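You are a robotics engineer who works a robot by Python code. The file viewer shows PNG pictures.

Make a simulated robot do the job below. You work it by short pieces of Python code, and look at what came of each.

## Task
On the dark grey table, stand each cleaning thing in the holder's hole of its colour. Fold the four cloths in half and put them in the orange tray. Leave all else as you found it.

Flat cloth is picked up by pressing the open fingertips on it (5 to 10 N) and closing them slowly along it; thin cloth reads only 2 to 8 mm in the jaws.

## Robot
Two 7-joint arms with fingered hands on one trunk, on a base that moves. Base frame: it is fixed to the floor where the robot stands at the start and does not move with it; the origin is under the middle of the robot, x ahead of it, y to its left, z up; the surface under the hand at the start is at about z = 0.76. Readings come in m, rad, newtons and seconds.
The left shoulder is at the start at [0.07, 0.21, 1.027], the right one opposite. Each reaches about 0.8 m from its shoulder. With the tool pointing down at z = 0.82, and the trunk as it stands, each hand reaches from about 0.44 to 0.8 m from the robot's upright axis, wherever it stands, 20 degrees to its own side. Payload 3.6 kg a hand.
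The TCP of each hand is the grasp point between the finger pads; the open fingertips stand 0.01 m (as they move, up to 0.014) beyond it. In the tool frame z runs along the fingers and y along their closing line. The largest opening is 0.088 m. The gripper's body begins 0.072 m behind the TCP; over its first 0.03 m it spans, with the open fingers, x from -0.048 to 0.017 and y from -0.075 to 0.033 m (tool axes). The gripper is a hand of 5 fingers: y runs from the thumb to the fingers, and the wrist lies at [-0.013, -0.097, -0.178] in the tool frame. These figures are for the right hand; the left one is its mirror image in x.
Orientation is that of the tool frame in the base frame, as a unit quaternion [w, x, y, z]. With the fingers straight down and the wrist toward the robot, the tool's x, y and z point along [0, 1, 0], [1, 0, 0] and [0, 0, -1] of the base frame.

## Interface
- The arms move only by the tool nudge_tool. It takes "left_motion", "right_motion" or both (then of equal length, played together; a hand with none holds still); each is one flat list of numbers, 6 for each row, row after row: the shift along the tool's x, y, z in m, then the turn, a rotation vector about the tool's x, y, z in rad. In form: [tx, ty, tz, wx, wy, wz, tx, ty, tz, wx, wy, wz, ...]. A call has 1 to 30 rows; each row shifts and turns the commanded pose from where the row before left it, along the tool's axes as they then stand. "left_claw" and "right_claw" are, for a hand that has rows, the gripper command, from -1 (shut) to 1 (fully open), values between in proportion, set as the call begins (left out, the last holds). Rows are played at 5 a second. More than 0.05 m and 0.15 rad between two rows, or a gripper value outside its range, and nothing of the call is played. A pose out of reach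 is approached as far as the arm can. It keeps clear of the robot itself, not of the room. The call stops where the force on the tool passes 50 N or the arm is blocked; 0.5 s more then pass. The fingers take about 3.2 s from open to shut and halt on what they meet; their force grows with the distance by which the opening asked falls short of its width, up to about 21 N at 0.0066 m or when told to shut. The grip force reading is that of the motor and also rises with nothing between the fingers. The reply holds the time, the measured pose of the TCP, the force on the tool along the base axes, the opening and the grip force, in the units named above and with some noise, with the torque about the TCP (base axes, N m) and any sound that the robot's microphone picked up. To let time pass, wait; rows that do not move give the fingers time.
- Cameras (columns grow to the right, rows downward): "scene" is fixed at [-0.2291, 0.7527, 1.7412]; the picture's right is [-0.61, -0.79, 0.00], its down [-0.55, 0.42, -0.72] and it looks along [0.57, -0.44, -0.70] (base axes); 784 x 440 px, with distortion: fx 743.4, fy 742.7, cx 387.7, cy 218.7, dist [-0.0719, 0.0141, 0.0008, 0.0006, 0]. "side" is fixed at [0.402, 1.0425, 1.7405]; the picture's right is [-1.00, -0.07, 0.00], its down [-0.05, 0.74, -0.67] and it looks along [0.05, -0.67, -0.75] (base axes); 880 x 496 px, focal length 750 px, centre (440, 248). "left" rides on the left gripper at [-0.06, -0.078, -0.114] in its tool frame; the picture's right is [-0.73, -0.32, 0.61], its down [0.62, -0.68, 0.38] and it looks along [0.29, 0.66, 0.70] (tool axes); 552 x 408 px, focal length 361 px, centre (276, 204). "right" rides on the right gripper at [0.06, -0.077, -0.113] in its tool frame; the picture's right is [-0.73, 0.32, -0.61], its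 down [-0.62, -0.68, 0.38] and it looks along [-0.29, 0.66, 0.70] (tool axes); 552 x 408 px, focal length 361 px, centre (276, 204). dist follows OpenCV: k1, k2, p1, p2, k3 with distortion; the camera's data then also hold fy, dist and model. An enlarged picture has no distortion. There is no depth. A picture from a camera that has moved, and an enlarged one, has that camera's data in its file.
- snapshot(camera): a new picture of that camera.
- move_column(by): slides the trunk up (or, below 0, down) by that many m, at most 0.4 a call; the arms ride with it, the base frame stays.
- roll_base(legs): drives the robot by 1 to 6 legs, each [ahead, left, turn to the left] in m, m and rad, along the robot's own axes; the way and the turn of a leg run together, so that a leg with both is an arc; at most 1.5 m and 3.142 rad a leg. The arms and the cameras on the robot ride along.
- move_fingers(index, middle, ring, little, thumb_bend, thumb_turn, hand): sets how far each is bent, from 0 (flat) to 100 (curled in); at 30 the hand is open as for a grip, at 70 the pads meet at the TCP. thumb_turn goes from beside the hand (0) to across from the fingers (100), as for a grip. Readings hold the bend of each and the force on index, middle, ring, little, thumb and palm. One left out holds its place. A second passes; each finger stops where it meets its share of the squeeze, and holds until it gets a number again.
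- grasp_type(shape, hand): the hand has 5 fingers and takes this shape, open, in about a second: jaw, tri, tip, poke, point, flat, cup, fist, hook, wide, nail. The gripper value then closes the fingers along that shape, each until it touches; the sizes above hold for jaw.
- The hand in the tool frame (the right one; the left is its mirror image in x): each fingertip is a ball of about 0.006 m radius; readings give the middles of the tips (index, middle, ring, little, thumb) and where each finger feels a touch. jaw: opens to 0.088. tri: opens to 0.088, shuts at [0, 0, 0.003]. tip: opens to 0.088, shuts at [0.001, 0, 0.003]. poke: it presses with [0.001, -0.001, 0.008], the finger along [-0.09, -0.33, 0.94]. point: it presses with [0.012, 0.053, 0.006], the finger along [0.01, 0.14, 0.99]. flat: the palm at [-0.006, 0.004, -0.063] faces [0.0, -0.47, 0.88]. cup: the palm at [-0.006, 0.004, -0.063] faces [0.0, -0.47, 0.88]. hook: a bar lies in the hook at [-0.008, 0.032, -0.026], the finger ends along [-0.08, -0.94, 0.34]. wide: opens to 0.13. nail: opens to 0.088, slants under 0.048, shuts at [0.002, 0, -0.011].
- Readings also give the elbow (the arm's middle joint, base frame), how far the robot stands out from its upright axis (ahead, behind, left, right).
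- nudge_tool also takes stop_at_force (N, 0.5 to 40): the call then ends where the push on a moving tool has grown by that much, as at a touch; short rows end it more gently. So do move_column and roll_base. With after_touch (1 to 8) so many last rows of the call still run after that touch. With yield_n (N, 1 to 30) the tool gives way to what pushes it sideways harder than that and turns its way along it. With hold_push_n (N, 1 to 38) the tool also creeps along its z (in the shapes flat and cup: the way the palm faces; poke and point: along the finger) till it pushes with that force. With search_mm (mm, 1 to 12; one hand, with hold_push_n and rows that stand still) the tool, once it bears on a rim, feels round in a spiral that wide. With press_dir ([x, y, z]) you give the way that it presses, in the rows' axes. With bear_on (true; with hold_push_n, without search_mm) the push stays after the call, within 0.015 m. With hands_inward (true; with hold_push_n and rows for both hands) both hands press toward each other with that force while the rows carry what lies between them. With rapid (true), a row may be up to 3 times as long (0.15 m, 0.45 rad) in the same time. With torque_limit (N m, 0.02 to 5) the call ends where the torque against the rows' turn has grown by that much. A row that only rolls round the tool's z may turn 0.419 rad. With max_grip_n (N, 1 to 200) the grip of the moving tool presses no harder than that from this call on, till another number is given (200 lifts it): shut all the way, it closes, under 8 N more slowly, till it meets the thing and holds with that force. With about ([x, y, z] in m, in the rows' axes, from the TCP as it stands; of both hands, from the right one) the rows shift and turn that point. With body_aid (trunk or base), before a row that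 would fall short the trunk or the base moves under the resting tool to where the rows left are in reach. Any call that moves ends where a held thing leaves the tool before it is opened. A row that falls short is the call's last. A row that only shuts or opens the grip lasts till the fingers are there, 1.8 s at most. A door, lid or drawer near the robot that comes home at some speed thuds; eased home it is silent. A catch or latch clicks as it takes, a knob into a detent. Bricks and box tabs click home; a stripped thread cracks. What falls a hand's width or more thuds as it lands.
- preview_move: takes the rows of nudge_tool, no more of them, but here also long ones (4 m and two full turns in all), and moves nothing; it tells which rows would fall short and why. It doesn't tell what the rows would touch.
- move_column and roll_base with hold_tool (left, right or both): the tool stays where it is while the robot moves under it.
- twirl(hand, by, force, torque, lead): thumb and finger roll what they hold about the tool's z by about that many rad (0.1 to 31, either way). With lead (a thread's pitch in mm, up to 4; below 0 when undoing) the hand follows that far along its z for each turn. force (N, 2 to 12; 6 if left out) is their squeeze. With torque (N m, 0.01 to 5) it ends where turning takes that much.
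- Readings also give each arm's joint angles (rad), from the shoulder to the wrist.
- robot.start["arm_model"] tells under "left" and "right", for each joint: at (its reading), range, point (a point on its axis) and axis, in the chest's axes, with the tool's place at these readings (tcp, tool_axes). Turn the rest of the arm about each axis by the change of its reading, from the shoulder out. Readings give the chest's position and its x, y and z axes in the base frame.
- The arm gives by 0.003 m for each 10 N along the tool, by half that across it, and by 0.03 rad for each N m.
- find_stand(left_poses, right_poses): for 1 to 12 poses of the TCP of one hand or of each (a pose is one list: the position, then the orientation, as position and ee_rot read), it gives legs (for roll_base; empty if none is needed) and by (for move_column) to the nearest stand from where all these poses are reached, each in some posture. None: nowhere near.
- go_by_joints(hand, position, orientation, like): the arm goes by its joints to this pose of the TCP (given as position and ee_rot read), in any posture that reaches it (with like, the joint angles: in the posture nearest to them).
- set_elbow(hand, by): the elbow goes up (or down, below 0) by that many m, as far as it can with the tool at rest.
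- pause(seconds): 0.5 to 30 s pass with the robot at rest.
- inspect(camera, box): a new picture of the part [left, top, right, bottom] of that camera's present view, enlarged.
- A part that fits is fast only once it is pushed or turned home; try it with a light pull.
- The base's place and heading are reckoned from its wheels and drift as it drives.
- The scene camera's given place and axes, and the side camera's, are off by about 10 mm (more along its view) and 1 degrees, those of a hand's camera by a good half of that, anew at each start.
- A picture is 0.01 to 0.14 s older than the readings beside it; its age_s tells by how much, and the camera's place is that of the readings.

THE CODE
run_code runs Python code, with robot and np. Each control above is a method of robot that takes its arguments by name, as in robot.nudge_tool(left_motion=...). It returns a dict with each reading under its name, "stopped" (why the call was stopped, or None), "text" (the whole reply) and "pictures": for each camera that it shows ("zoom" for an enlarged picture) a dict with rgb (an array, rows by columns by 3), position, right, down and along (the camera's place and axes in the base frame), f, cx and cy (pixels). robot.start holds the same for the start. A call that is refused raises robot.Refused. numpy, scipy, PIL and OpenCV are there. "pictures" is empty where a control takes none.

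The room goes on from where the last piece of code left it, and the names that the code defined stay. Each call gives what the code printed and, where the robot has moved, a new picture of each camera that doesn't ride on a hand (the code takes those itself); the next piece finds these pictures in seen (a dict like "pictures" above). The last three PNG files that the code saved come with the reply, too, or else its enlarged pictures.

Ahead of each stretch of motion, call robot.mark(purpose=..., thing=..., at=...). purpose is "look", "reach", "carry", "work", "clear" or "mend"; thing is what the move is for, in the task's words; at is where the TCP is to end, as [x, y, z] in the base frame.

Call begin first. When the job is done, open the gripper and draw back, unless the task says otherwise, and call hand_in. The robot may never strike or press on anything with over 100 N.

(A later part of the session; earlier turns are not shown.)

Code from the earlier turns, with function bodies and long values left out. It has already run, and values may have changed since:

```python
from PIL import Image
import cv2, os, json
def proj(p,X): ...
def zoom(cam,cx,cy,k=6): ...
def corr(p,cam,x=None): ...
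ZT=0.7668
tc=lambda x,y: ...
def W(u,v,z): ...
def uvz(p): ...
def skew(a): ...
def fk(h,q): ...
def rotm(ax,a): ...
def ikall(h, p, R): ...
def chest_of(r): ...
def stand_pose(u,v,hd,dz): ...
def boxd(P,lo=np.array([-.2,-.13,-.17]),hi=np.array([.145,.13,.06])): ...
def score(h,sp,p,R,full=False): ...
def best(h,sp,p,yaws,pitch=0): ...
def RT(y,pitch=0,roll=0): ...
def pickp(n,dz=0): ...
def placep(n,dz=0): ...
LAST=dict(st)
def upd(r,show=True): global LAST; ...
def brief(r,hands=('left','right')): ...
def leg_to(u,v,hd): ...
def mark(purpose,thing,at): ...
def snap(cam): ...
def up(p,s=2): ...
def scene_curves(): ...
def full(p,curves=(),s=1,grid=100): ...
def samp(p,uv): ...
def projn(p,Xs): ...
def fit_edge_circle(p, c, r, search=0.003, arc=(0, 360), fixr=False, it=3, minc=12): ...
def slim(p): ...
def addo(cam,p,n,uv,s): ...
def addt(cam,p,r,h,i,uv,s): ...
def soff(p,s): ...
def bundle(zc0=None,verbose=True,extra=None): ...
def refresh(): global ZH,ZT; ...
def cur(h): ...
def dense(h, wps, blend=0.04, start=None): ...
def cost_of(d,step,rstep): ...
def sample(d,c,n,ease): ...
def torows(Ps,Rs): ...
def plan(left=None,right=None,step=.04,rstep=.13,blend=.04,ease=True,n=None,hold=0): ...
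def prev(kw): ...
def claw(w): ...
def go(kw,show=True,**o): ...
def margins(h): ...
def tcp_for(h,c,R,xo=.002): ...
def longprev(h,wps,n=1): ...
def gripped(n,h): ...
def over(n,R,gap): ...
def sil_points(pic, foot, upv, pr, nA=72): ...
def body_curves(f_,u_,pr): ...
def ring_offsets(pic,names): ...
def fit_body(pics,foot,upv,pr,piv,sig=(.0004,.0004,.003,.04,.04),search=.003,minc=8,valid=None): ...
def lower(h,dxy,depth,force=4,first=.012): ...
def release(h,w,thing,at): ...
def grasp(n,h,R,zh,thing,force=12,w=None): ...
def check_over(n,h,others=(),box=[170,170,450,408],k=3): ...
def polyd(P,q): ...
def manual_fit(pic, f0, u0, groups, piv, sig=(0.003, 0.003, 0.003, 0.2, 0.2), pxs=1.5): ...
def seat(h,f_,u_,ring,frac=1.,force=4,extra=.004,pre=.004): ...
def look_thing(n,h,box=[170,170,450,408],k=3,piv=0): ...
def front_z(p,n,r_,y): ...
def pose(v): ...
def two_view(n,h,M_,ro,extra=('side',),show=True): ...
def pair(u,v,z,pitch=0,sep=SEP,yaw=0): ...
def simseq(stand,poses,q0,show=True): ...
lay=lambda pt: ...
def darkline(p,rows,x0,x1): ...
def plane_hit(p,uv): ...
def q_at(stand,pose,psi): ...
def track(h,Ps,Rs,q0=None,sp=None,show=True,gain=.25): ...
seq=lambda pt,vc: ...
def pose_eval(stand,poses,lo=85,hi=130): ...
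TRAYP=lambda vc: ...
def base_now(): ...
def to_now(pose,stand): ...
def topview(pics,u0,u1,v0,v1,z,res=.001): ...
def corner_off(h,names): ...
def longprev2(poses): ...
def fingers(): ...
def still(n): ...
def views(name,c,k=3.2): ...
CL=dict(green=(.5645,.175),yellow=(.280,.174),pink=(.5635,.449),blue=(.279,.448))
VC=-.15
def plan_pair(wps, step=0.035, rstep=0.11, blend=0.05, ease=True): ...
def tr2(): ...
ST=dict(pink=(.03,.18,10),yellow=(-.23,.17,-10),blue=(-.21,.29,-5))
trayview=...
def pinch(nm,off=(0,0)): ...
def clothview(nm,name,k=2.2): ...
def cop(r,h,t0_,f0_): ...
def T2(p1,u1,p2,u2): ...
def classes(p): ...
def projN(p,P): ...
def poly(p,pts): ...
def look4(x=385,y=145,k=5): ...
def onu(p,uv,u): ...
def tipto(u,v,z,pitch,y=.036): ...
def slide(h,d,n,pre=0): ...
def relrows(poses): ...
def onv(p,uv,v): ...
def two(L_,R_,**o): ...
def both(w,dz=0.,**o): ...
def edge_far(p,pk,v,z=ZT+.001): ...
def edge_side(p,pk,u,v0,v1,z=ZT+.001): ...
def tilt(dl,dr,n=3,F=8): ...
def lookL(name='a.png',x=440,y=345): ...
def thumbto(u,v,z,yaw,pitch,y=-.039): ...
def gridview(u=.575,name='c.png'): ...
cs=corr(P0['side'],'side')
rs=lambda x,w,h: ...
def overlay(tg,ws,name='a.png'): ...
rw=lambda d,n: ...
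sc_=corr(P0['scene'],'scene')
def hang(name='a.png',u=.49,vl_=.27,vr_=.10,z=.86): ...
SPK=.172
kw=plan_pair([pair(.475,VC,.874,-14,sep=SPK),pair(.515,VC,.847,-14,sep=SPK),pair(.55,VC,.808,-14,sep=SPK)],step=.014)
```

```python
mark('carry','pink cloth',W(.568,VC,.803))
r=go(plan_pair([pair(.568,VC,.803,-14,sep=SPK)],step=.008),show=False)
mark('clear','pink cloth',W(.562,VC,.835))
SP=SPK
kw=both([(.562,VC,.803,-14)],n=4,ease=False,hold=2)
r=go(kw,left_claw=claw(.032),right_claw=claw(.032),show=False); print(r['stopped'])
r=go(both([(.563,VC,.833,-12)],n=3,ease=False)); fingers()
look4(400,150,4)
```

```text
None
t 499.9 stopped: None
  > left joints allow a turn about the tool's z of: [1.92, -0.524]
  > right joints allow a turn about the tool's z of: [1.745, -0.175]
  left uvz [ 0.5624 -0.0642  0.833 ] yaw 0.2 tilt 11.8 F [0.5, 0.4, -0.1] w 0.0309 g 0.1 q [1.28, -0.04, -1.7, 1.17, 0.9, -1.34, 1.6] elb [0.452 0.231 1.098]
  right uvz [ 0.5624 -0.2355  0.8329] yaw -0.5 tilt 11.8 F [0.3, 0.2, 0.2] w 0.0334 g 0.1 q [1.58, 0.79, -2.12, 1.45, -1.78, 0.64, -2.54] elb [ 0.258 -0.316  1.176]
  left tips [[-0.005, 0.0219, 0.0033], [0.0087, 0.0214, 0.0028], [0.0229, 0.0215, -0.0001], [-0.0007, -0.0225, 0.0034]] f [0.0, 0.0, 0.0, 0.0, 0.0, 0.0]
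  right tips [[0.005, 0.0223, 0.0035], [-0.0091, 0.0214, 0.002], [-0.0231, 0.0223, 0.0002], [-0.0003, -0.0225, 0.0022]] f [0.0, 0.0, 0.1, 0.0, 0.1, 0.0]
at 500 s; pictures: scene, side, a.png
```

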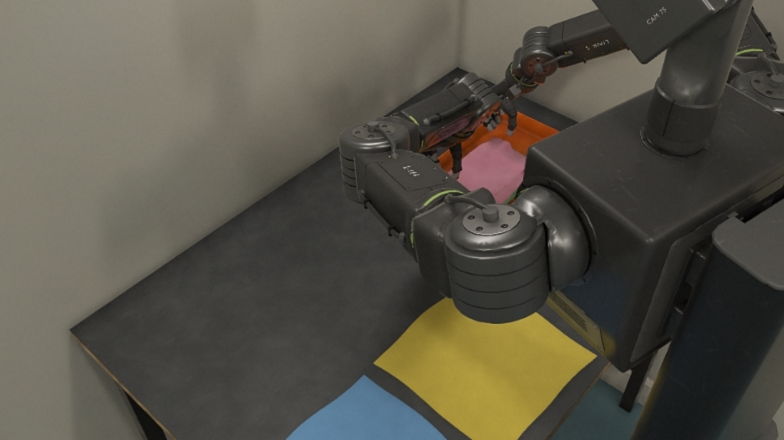

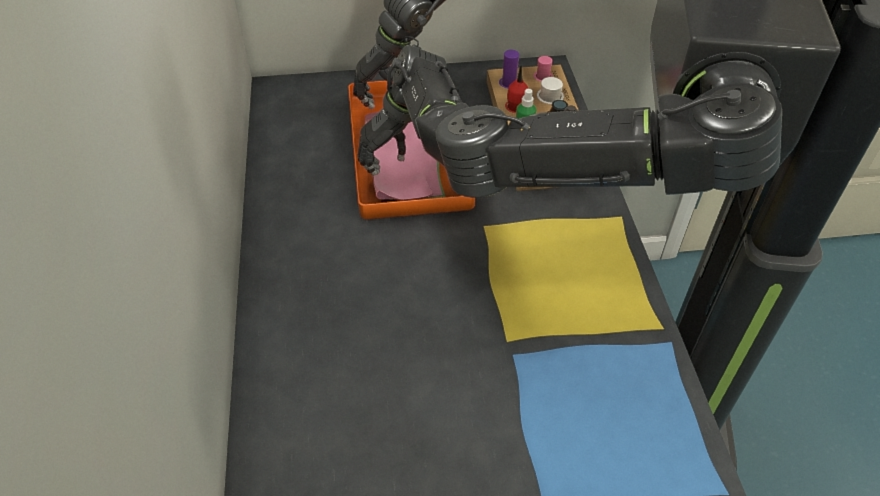

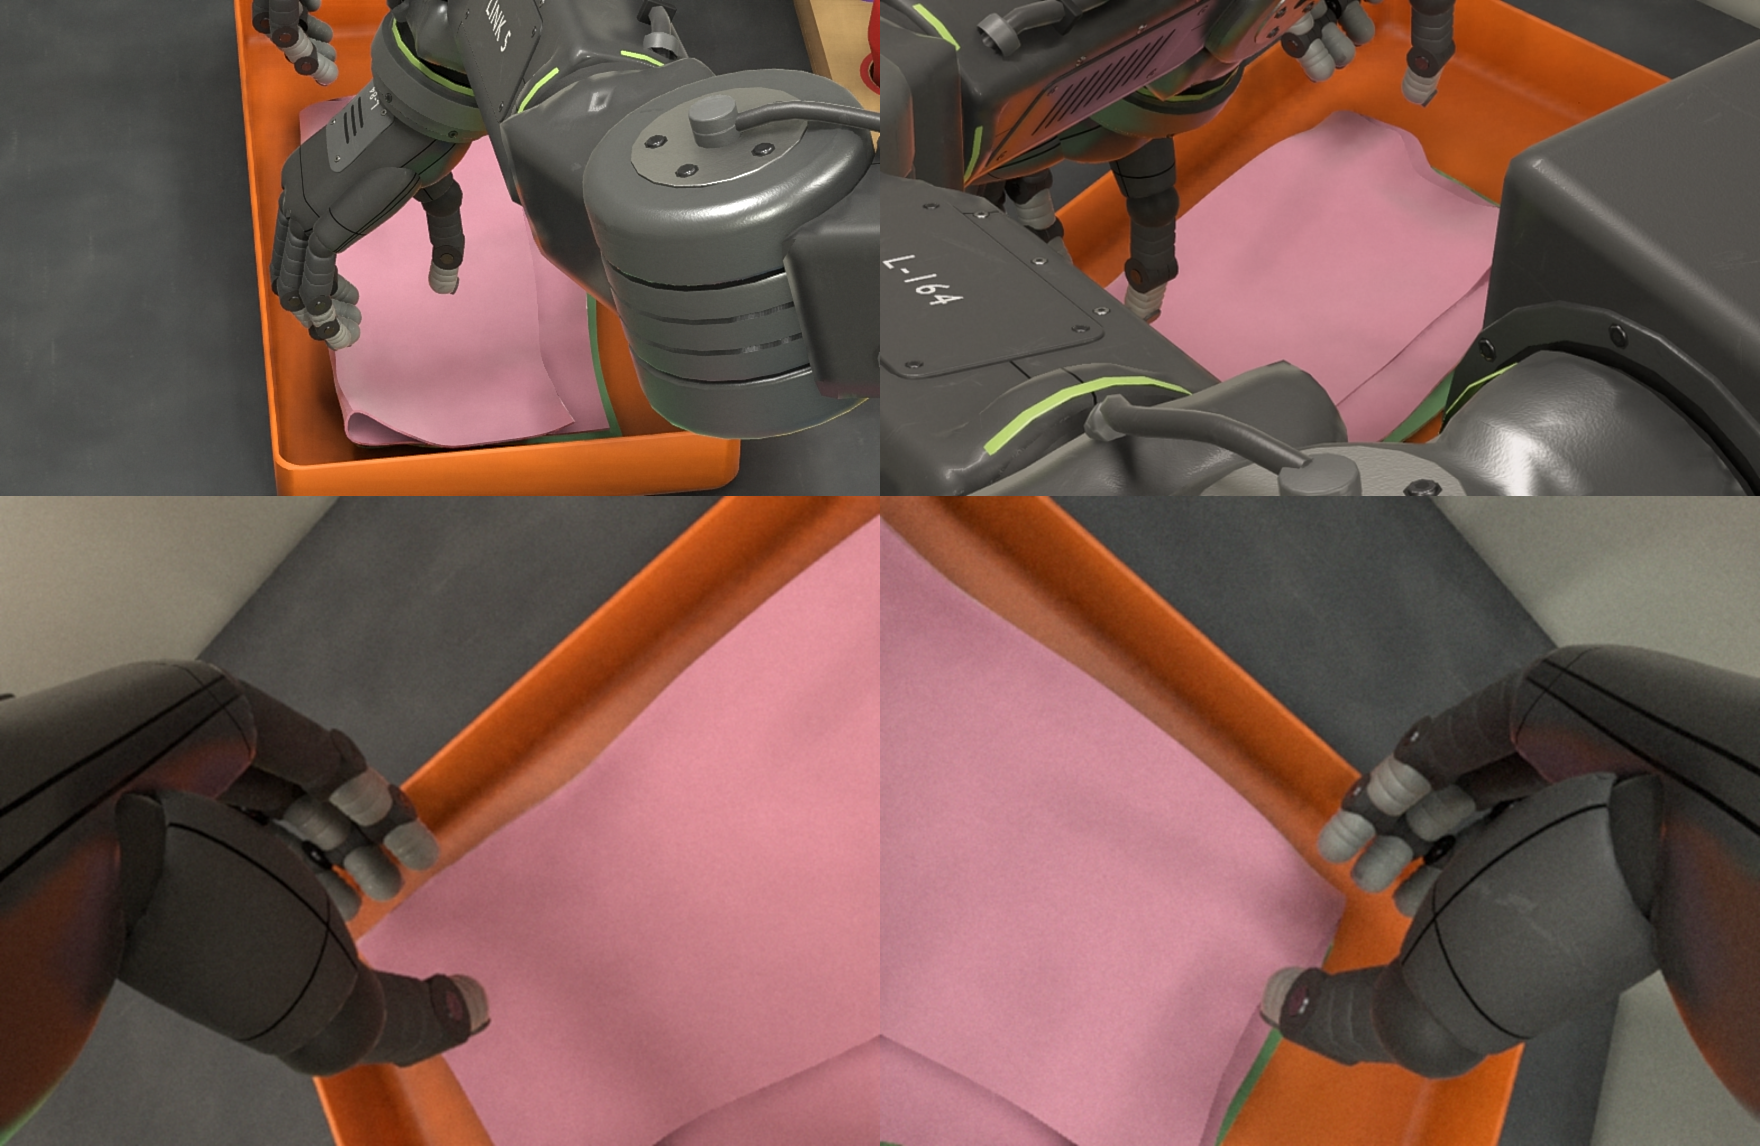

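```python
def meas(nm,name,k=2.6):
    u,v=CL[nm]; uv=proj(cs,W(u,v,.77)); z=corr(zoom('side',uv[0],uv[1],k),'side')
    res=.0005; u0,u1,v0,v1=u-.15,u+.15,v-.15,v+.15
    us=np.arange(u1,u0,-res); vs=np.arange(v1,v0,-res)
    tv=topview([z],u0,u1,v0,v1,ZT+.001,res)[0]
    hsv=cv2.cvtColor(tv,cv2.COLOR_RGB2HSV); m=(hsv[...,1]>70)&(hsv[...,2]>110)&((np.abs(hsv[...,0].astype(int)-(26 if nm=='yellow' else 104))<9))
    n,lab=cv2.connectedComponents(m.astype(np.uint8)); m=lab==lab[300,300]
    for dv in(.12,.093,.05,0,-.05,-.093,-.12):
        c=int((.15-dv)/res); i=np.where(m[:,c])[0]
        if len(i): print(nm,'v %.3f: u %.4f .. %.4f mid %.4f len %.4f'%(v+dv,u1-i[-1]*res,u1-i[0]*res,u1-(i[0]+i[-1])/2*res,(i[-1]-i[0])*res))
    for du in(.1,0,-.1):
        i=np.where(m[int((.15-du)/res)])[0]; print(nm,'u %.3f: v %.4f .. %.4f mid %.4f'%(u+du,v1-i[-1]*res,v1-i[0]*res,v1-(i[0]+i[-1])/2*res))
    return tv
a=meas('yellow','a.png'); b=meas('blue','a.png')
Image.fromarray(np.hstack([a,b])).save('a.png')
```

```text
yellow v 0.294: u 0.1555 .. 0.4060 mid 0.2808 len 0.2505
yellow v 0.267: u 0.1595 .. 0.4060 mid 0.2828 len 0.2465
yellow v 0.224: u 0.1605 .. 0.4085 mid 0.2845 len 0.2480
yellow v 0.174: u 0.1585 .. 0.4115 mid 0.2850 len 0.2530
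yellow v 0.124: u 0.1590 .. 0.4055 mid 0.2823 len 0.2465
yellow v 0.081: u 0.1540 .. 0.4020 mid 0.2780 len 0.2480
yellow v 0.054: u 0.2115 .. 0.4025 mid 0.3070 len 0.1910
yellow u 0.380: v 0.0500 .. 0.2970 mid 0.1735
yellow u 0.280: v 0.0460 .. 0.3005 mid 0.1732
yellow u 0.180: v 0.0560 .. 0.3035 mid 0.1797
blue v 0.568: u 0.1545 .. 0.2585 mid 0.2065 len 0.1040
blue v 0.541: u 0.1585 .. 0.4050 mid 0.2818 len 0.2465
blue v 0.498: u 0.1590 .. 0.4075 mid 0.2833 len 0.2485
blue v 0.448: u 0.1575 .. 0.4110 mid 0.2843 len 0.2535
blue v 0.398: u 0.1575 .. 0.4050 mid 0.2813 len 0.2475
blue v 0.355: u 0.1530 .. 0.4010 mid 0.2770 len 0.2480
blue v 0.328: u 0.2150 .. 0.4010 mid 0.3080 len 0.1860
blue u 0.379: v 0.3245 .. 0.5535 mid 0.4390
blue u 0.279: v 0.3205 .. 0.5655 mid 0.4430
blue u 0.179: v 0.3305 .. 0.5770 mid 0.4537
at 500 s; pictures: a.png
```

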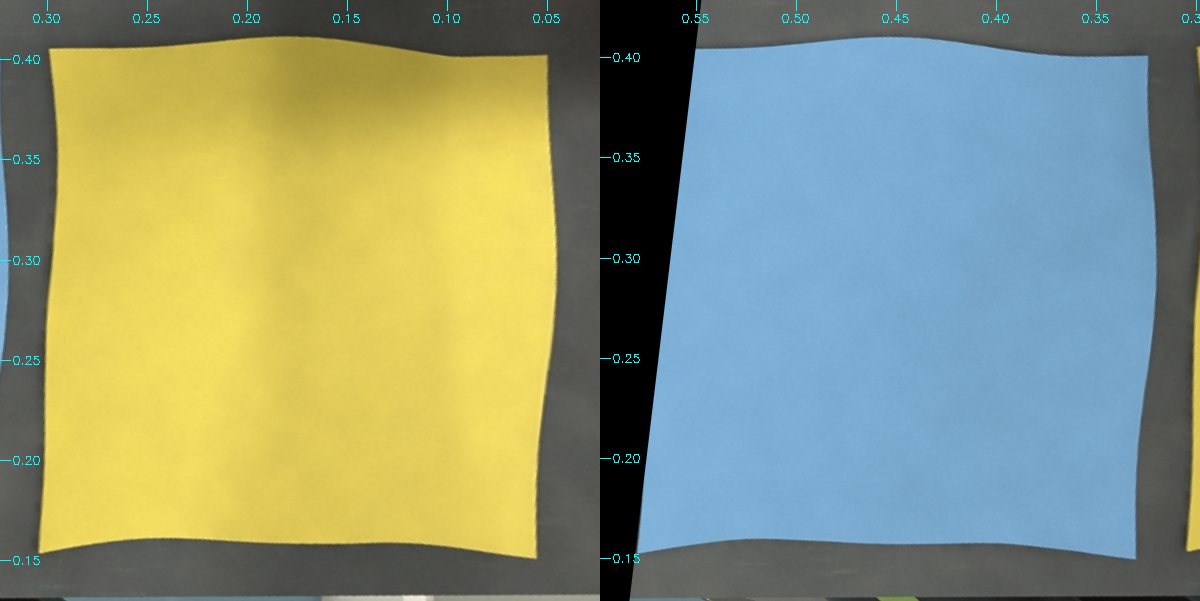

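```python
CL['yellow']=(.2825,.174); SEP=.186
u,v=CL['yellow']; stand=ST['yellow']
tg=to_now(pair(u,v,.885,0,sep=.186,yaw=-1.5),stand)
print([uvz(tg[h][0]).round(3) for h in tg])
mark('reach','yellow cloth',W(u,v,.885))
kw=plan_pair([pair(.56,VC+.03,.875,-9,sep=.175),tg],step=.04)
if prev(kw):
    tr2()
    r=go(kw,left_claw=claw(.066),right_claw=claw(.066))
    trayview('tray.png')
```

```text
[array([0.582, 0.217, 0.885]), array([0.565, 0.031, 0.885])]
preview 9 rows: ['every row is in reach']
left q [ 1.56  0.9  -1.99  2.11  0.63 -1.18  1.67] err 0.0000 margin 0.05 elbow min [0.44 0.23 1.1 ] max [0.49 0.5  1.18]
right q [ 1.52  0.36 -1.92  1.79 -2.39  1.15 -1.56] err 0.0000 margin 0.26 elbow min [ 0.25 -0.33  1.16] max [ 0.35 -0.22  1.18]
t 503.1 stopped: None
  > left joints allow a turn about the tool's z of: [0.873, -1.92]
  > right joints allow a turn about the tool's z of: [1.571, -0.698]
  left uvz [0.5832 0.2185 0.8845] yaw -5.3 tilt 0.2 F [0.6, 0.1, 0.6] w 0.0675 g 0.0 q [1.7, 0.84, -2.17, 2.11, 0.65, -1.12, 1.77] elb [0.446 0.495 1.202]
  right uvz [0.5651 0.031  0.8849] yaw -4.9 tilt 0.5 F [0.6, 0.7, 1.1] w 0.0645 g 0.1 q [1.58, 0.35, -1.99, 1.8, -2.36, 1.1, -1.52] elb [ 0.349 -0.214  1.182]
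at 503 s; pictures: scene, side, tray.png
```

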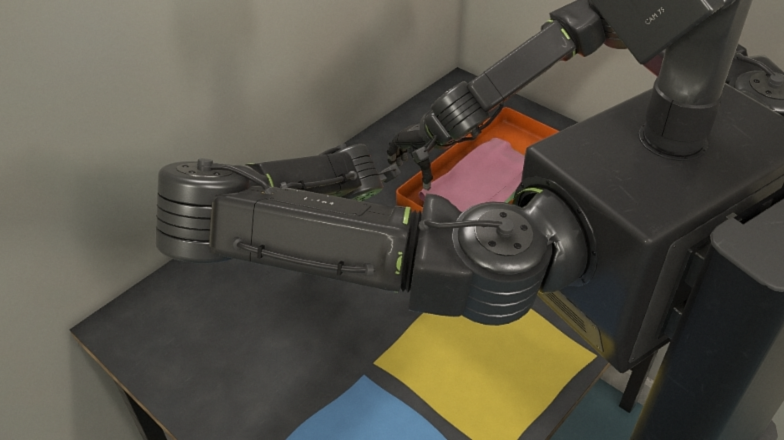

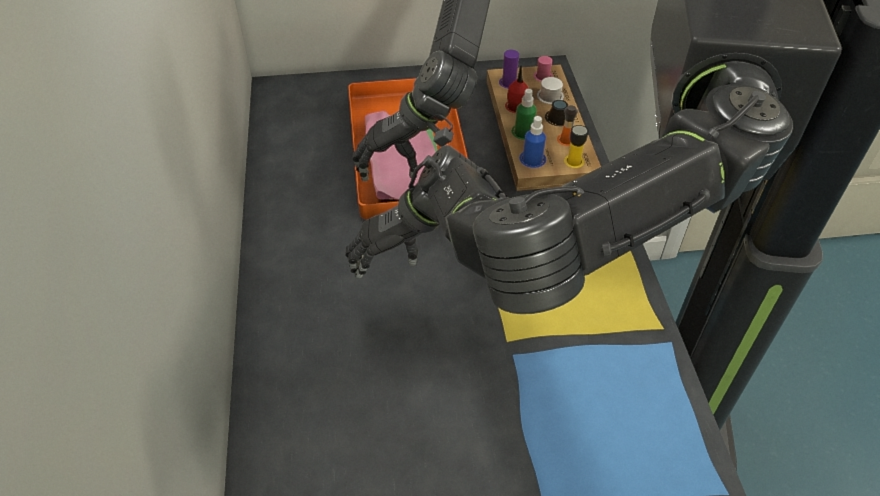

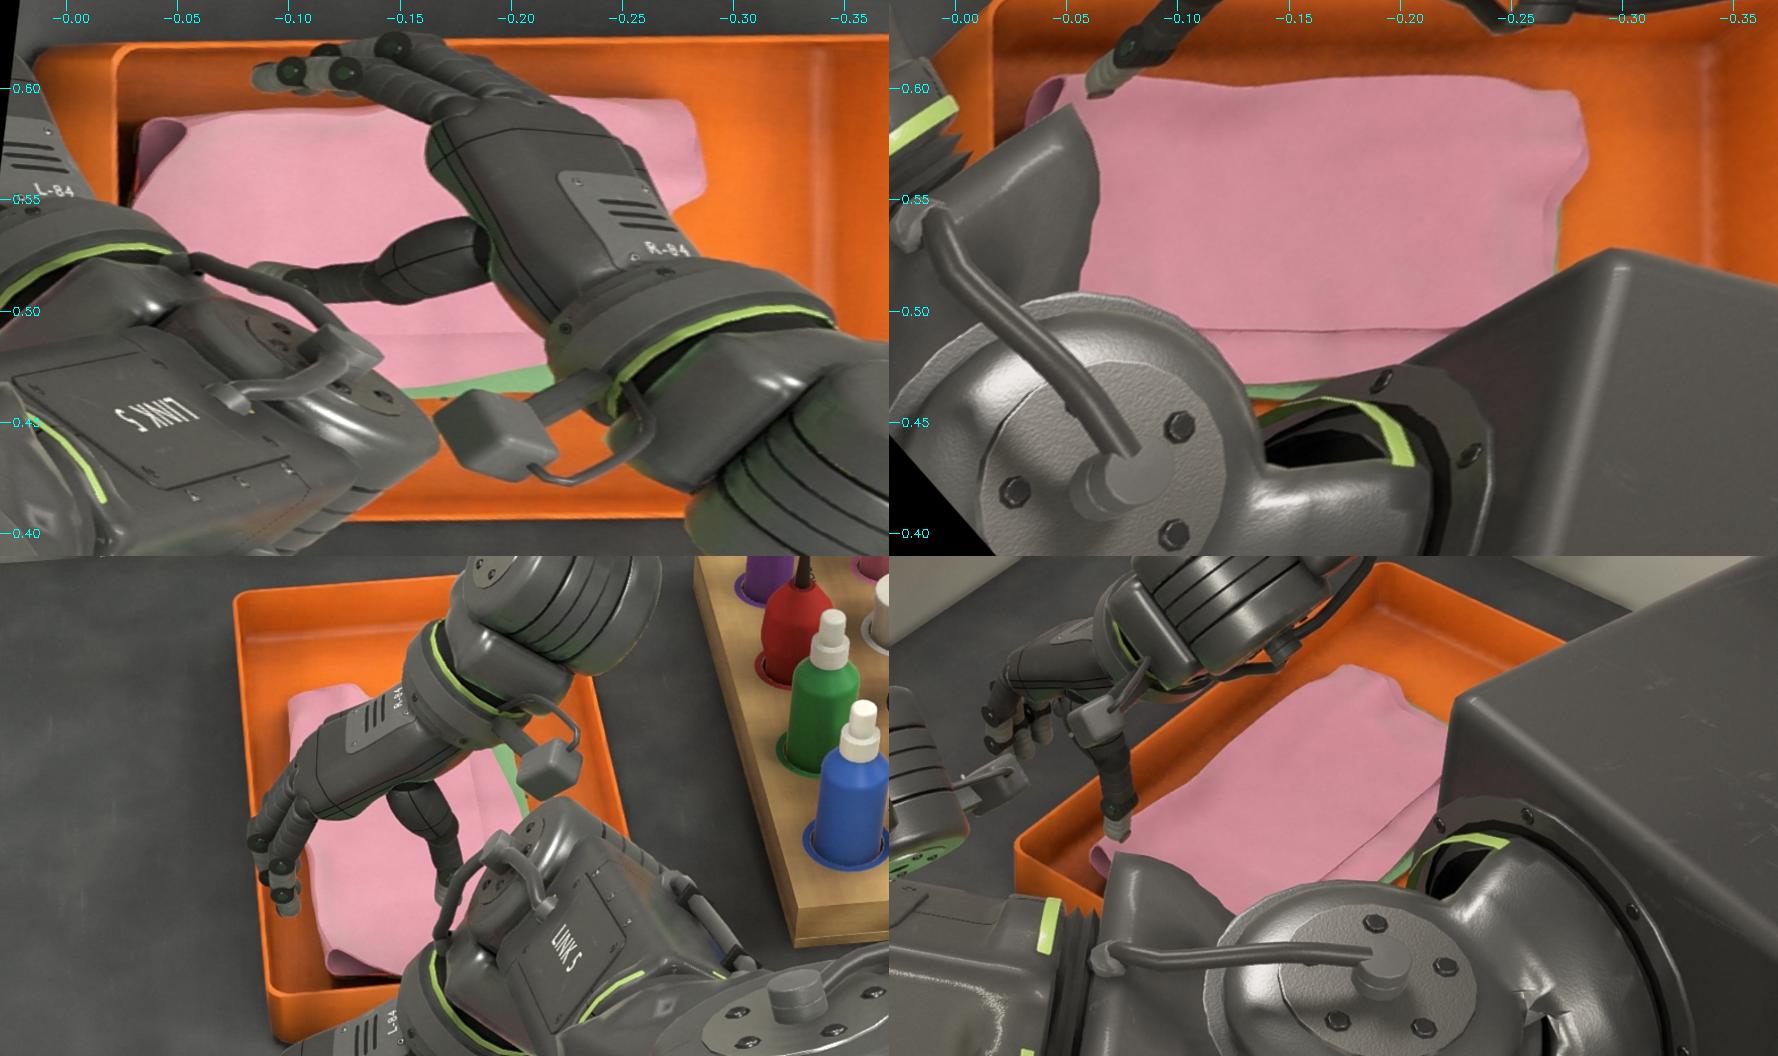

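```python
r=upd(robot.roll_base(legs=[leg_to(*stand)]))
trayview('tray.png')
clothview('yellow','y.png')
```

```text
t 505.5 stopped: None
  left uvz [0.2872 0.2689 0.8852] yaw -1.4 tilt 0.3 F [0.4, 0.7, 0.6] w 0.0675 g 0.0 q [1.7, 0.84, -2.17, 2.11, 0.65, -1.12, 1.78] elb [0.132 0.537 1.202]
  right uvz [0.2817 0.0809 0.886 ] yaw -1.0 tilt 0.4 F [0.0, 0.5, 0.6] w 0.0645 g 0.1 q [1.59, 0.35, -1.99, 1.8, -2.36, 1.1, -1.52] elb [ 0.083 -0.179  1.182]
at 506 s; pictures: scene, side, tray.png, y.png
```

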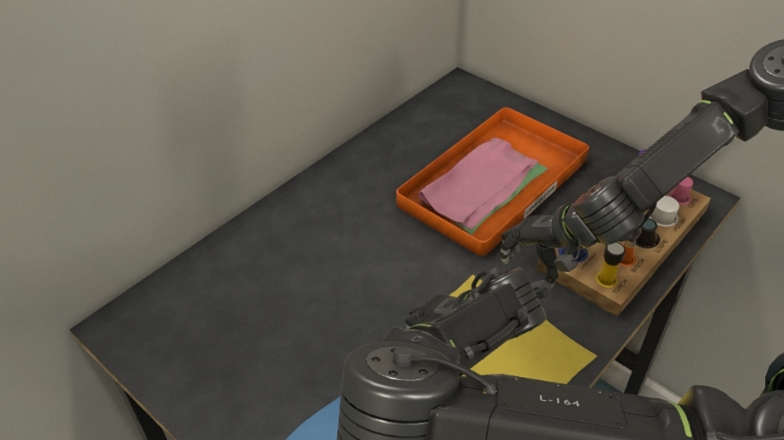

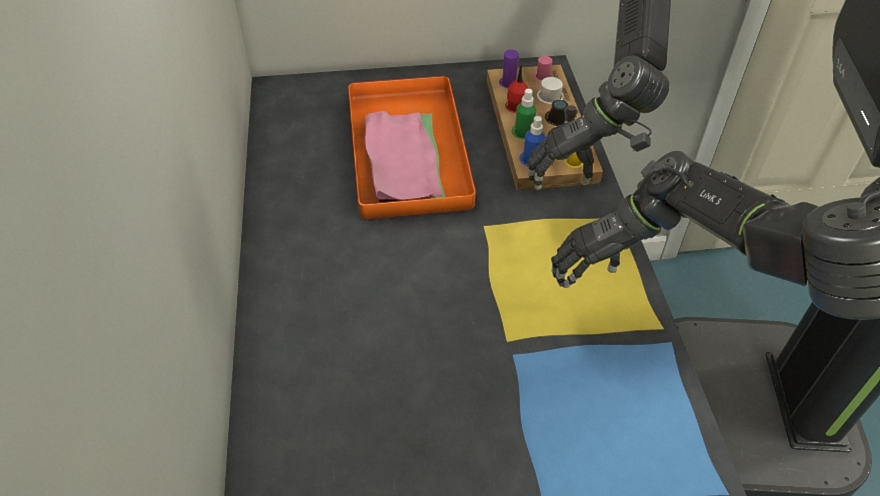

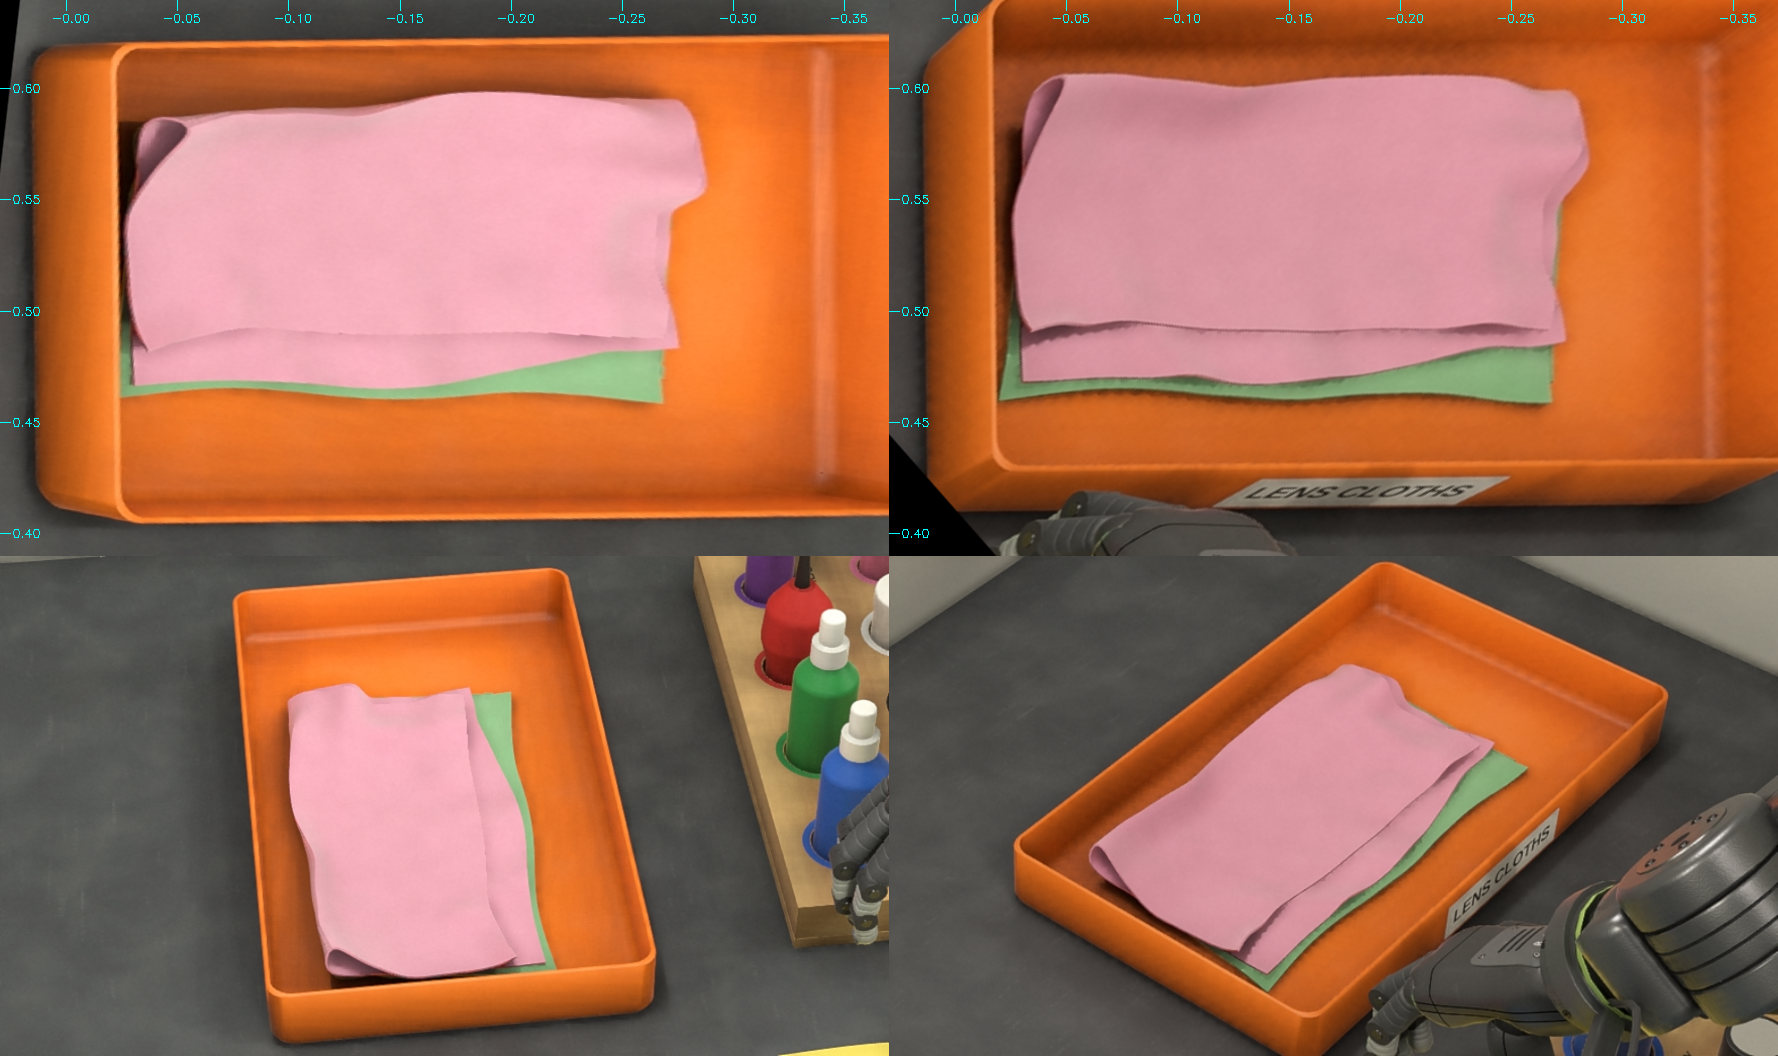

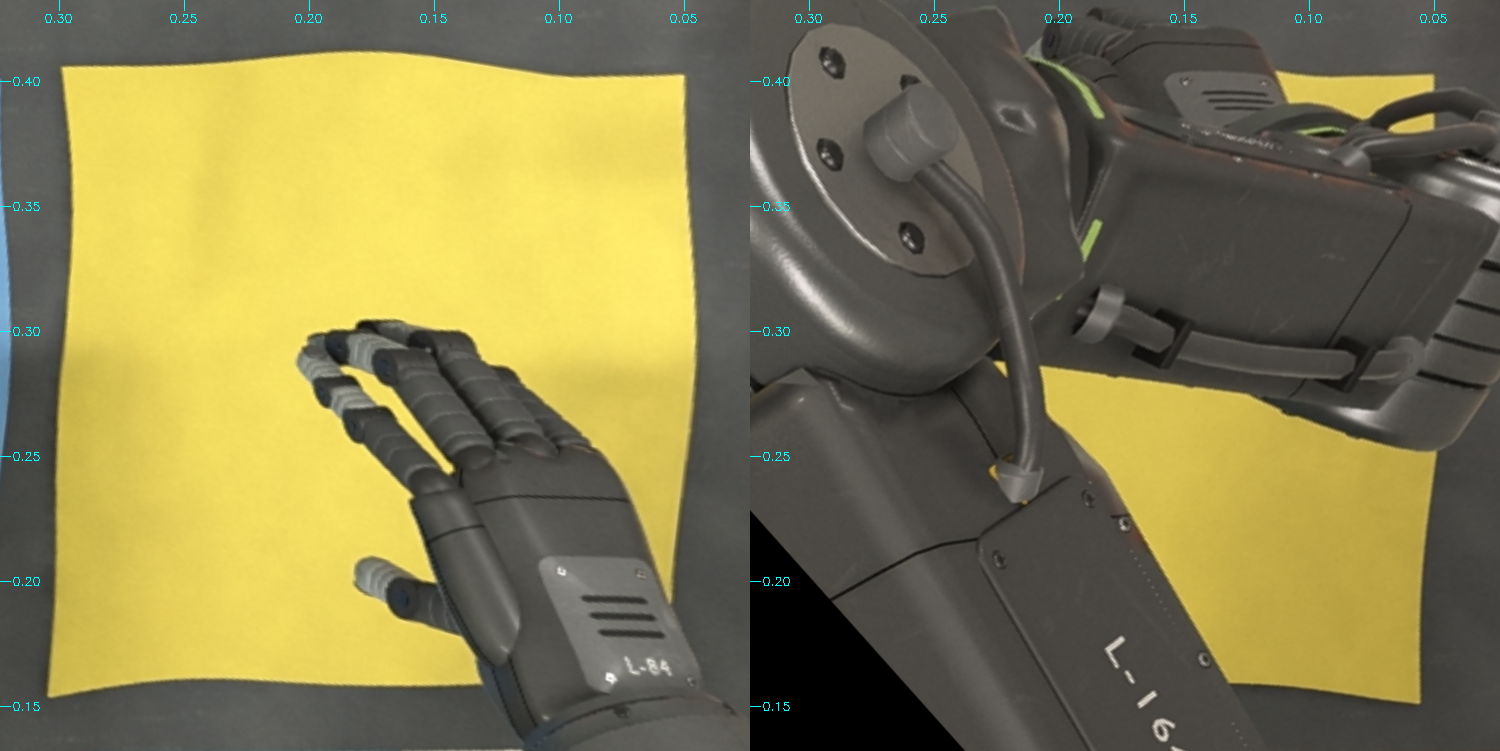

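```python
def tipcheck(name='a.png'):
    row=[]
    for h in('left','right'):
        p,R=cur(h); uv=proj(cs,p); z=corr(zoom('side',uv[0],uv[1],7),'side'); im=z['rgb'].copy()
        for q in LAST[h+'_fingertips']:
            cv2.circle(im,tuple(np.int32(proj(z,p+R@np.array(q)))),4,(0,255,255),-1)
        row.append(rs(im,880,496))
    row2=[]
    for h in('left','right'):
        z=snap(h); im=rs(z['rgb'],880,650).copy()
        for (u_,v_) in OUT:
            cv2.circle(im,tuple(np.int32(np.clip(np.array(proj(z,W(u_,v_,.7625)))*880/552,-5000,5000))),4,(255,0,255),-1)
        row2.append(im)
    Image.fromarray(np.vstack([np.hstack(row),np.hstack(row2)])).save(name)
OUT=[(.406,.298),(.406,.267),(.4085,.224),(.4115,.174),(.4055,.124),(.402,.081),(.4025,.05),(.38,.05),(.38,.297),(.28,.046),(.28,.3005)]
tipcheck()
```

```text
at 506 s; pictures: a.png
```

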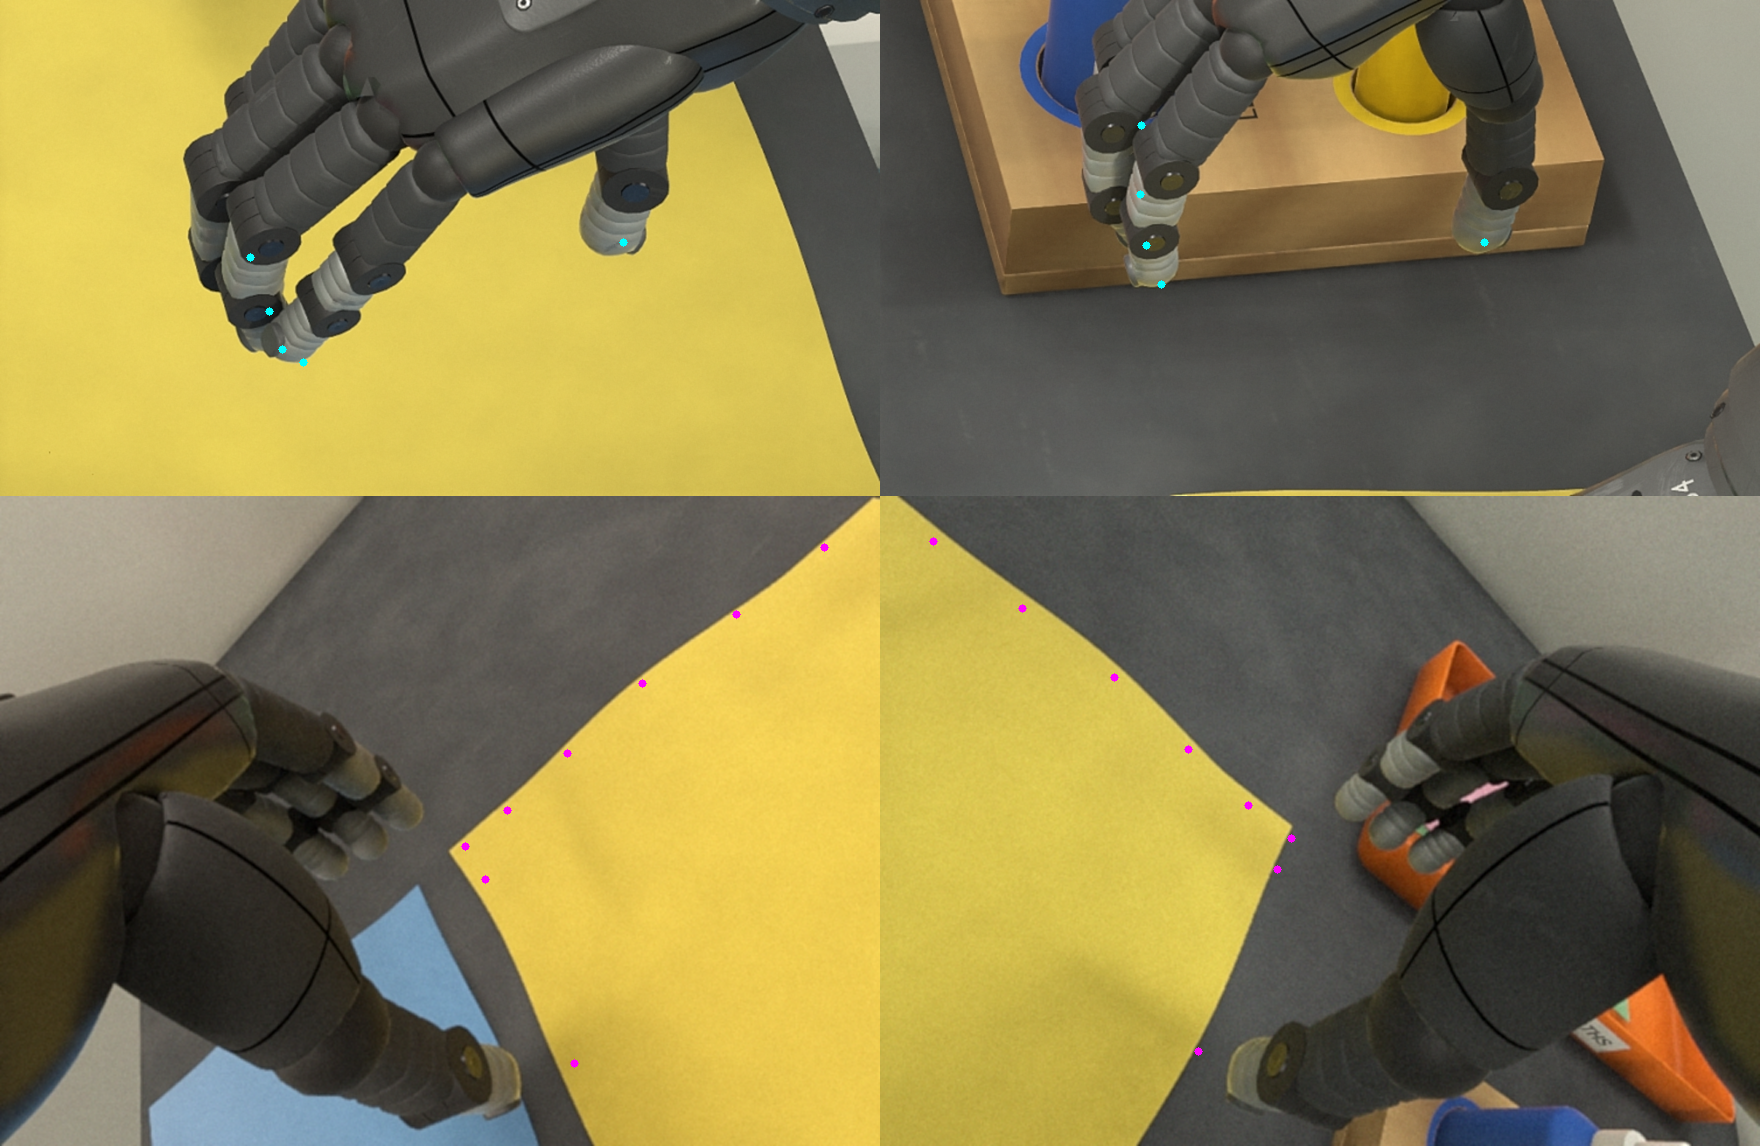

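```python
mark('reach','yellow cloth',W(.283,.177,.771))
kw=plan(left=[(W(.2855,.269,.7745),RT(-1.5,1.2))],right=[(W(.2805,.085,.7745),RT(-1.5,.6))],step=.028,hold=1)
if prev(kw):
    r=go(kw,show=False); fingers()
    T0={h:(np.array(r[h+'_torque']),np.array(r[h+'_wrist_force'])) for h in('left','right')}
    mark('work','yellow cloth',W(.283,.177,.77))
    r=go(still(6),hold_push_n=9); fingers()
    [cop(r,h,*T0[h]) for h in('left','right')]
    clothview('yellow','y.png')
```

```text
preview 7 rows: ['every row is in reach']
  left tips [[-0.0042, 0.0395, 0.0038], [0.0106, 0.0384, 0.0041], [0.0232, 0.0387, 0.0008], [-0.0002, -0.0404, 0.0031]] f [0.0, 0.0, 0.0, 0.0, 0.1, 0.0]
  right tips [[0.0052, 0.0387, 0.0029], [-0.0084, 0.0395, 0.0032], [-0.0228, 0.0387, 0.0001], [0.0, -0.0399, 0.0021]] f [0.0, 0.1, 0.0, 0.0, 0.1, 0.0]
t 509.7 stopped: None
  > left joints allow a turn about the tool's z of: [6.283, -1.745]
  > right joints allow a turn about the tool's z of: [1.571, -1.047]
  left uvz [0.2861 0.2675 0.77  ] yaw -1.6 tilt 1.1 F [0.3, 1.4, 7.8] w 0.064 g 0.0 q [1.36, 0.74, -2.14, 1.87, 0.35, -1.04, 1.9] elb [0.139 0.511 1.123]
  right uvz [0.2812 0.0848 0.7699] yaw -1.6 tilt 0.5 F [0.8, 0.4, 10.7] w 0.0666 g 0.1 q [1.34, 0.25, -2.07, 1.57, -2.62, 0.99, -1.41] elb [ 0.082 -0.151  1.105]
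  left tips [[-0.0042, 0.0395, 0.0038], [0.0093, 0.0389, 0.0029], [0.0232, 0.0387, 0.0008], [0.0003, -0.0397, 0.0019]] f [0.0, 0.1, 0.0, 0.0, 0.0, 0.1]
  right tips [[0.0052, 0.0387, 0.0029], [-0.0084, 0.0395, 0.0032], [-0.0228, 0.0387, 0.0001], [0.0004, -0.04, 0.0028]] f [0.0, 0.1, 0.1, 0.0, 0.1, 0.0]
left force [0.2 0.9 7.1] torque [ 0.03  0.05 -0.01] centre of pressure along u -0.008
right force [0.4 0.5 9.2] torque [-0.12  0.24 -0.09] centre of pressure along u -0.026
at 510 s; pictures: scene, side, y.png
```

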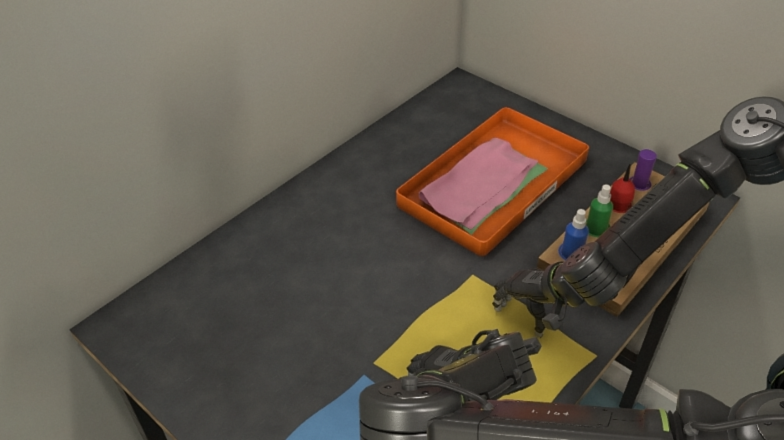

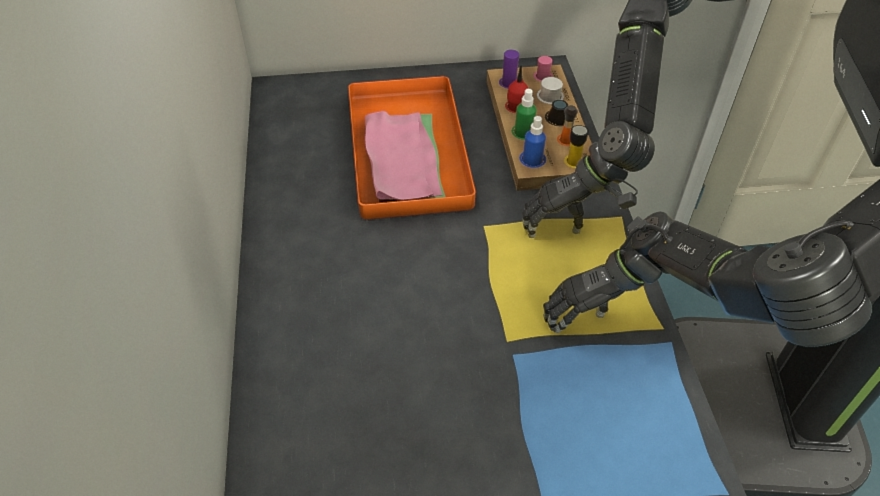

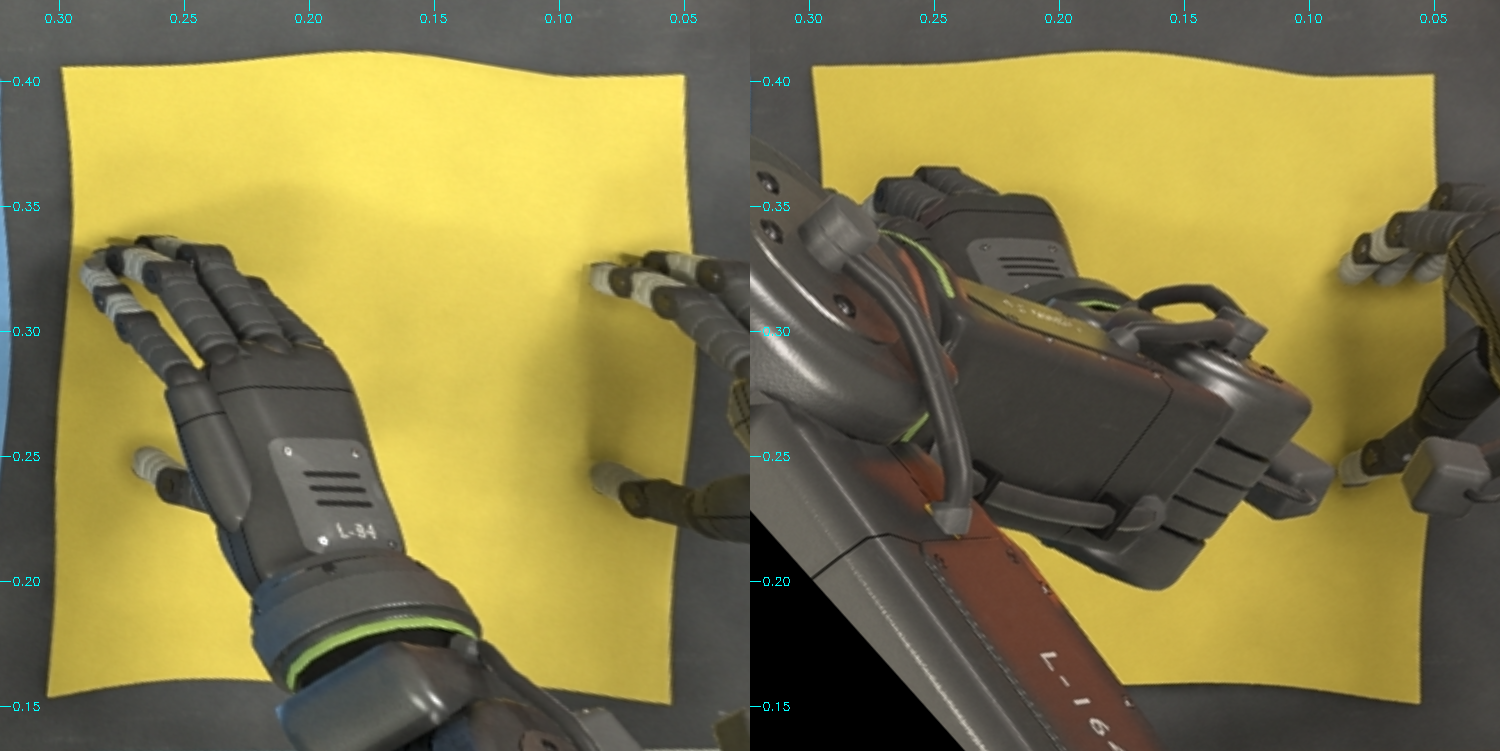

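```python
r=go(dict(left_motion=rw(.35,12),right_motion=rw(-.1,12)),hold_push_n=9,left_claw=-1,right_claw=-1,max_grip_n=200); fingers()
views('b.png',W(.28,.175,.78))
clothview('yellow','y.png')
```

```text
t 512.9 stopped: None
  > left joints allow a turn about the tool's z of: [6.283, -1.745]
  > right joints allow a turn about the tool's z of: [1.571, -1.047]
  left uvz [0.2848 0.2663 0.7703] yaw -1.8 tilt 1.3 F [-3.3, -0.2, 9.6] w 0.0289 g 20.5 q [1.35, 0.74, -2.13, 1.88, 0.34, -1.05, 1.9] elb [0.139 0.512 1.122]
  right uvz [0.2803 0.0846 0.7691] yaw -1.4 tilt 0.6 F [0.1, 0.3, 0.8] w 0.0142 g 21.5 q [1.33, 0.26, -2.07, 1.57, -2.62, 0.99, -1.4] elb [ 0.082 -0.152  1.105]
  left tips [[-0.0051, 0.013, 0.0019], [0.0097, 0.0089, 0.0016], [0.0226, 0.0053, -0.0001], [0.001, -0.0361, 0.0026]] f [0.0, 0.0, 0.1, 0.2, 0.0, 0.0]
  right tips [[0.0048, 0.0041, 0.0019], [-0.0091, 0.0058, 0.0011], [-0.0233, 0.0051, -0.0002], [0.0011, -0.009, -0.0012]] f [0.1, 0.0, 0.0, 0.0, 0.1, 0.0]
at 515 s; pictures: scene, side, b.png, y.png
```

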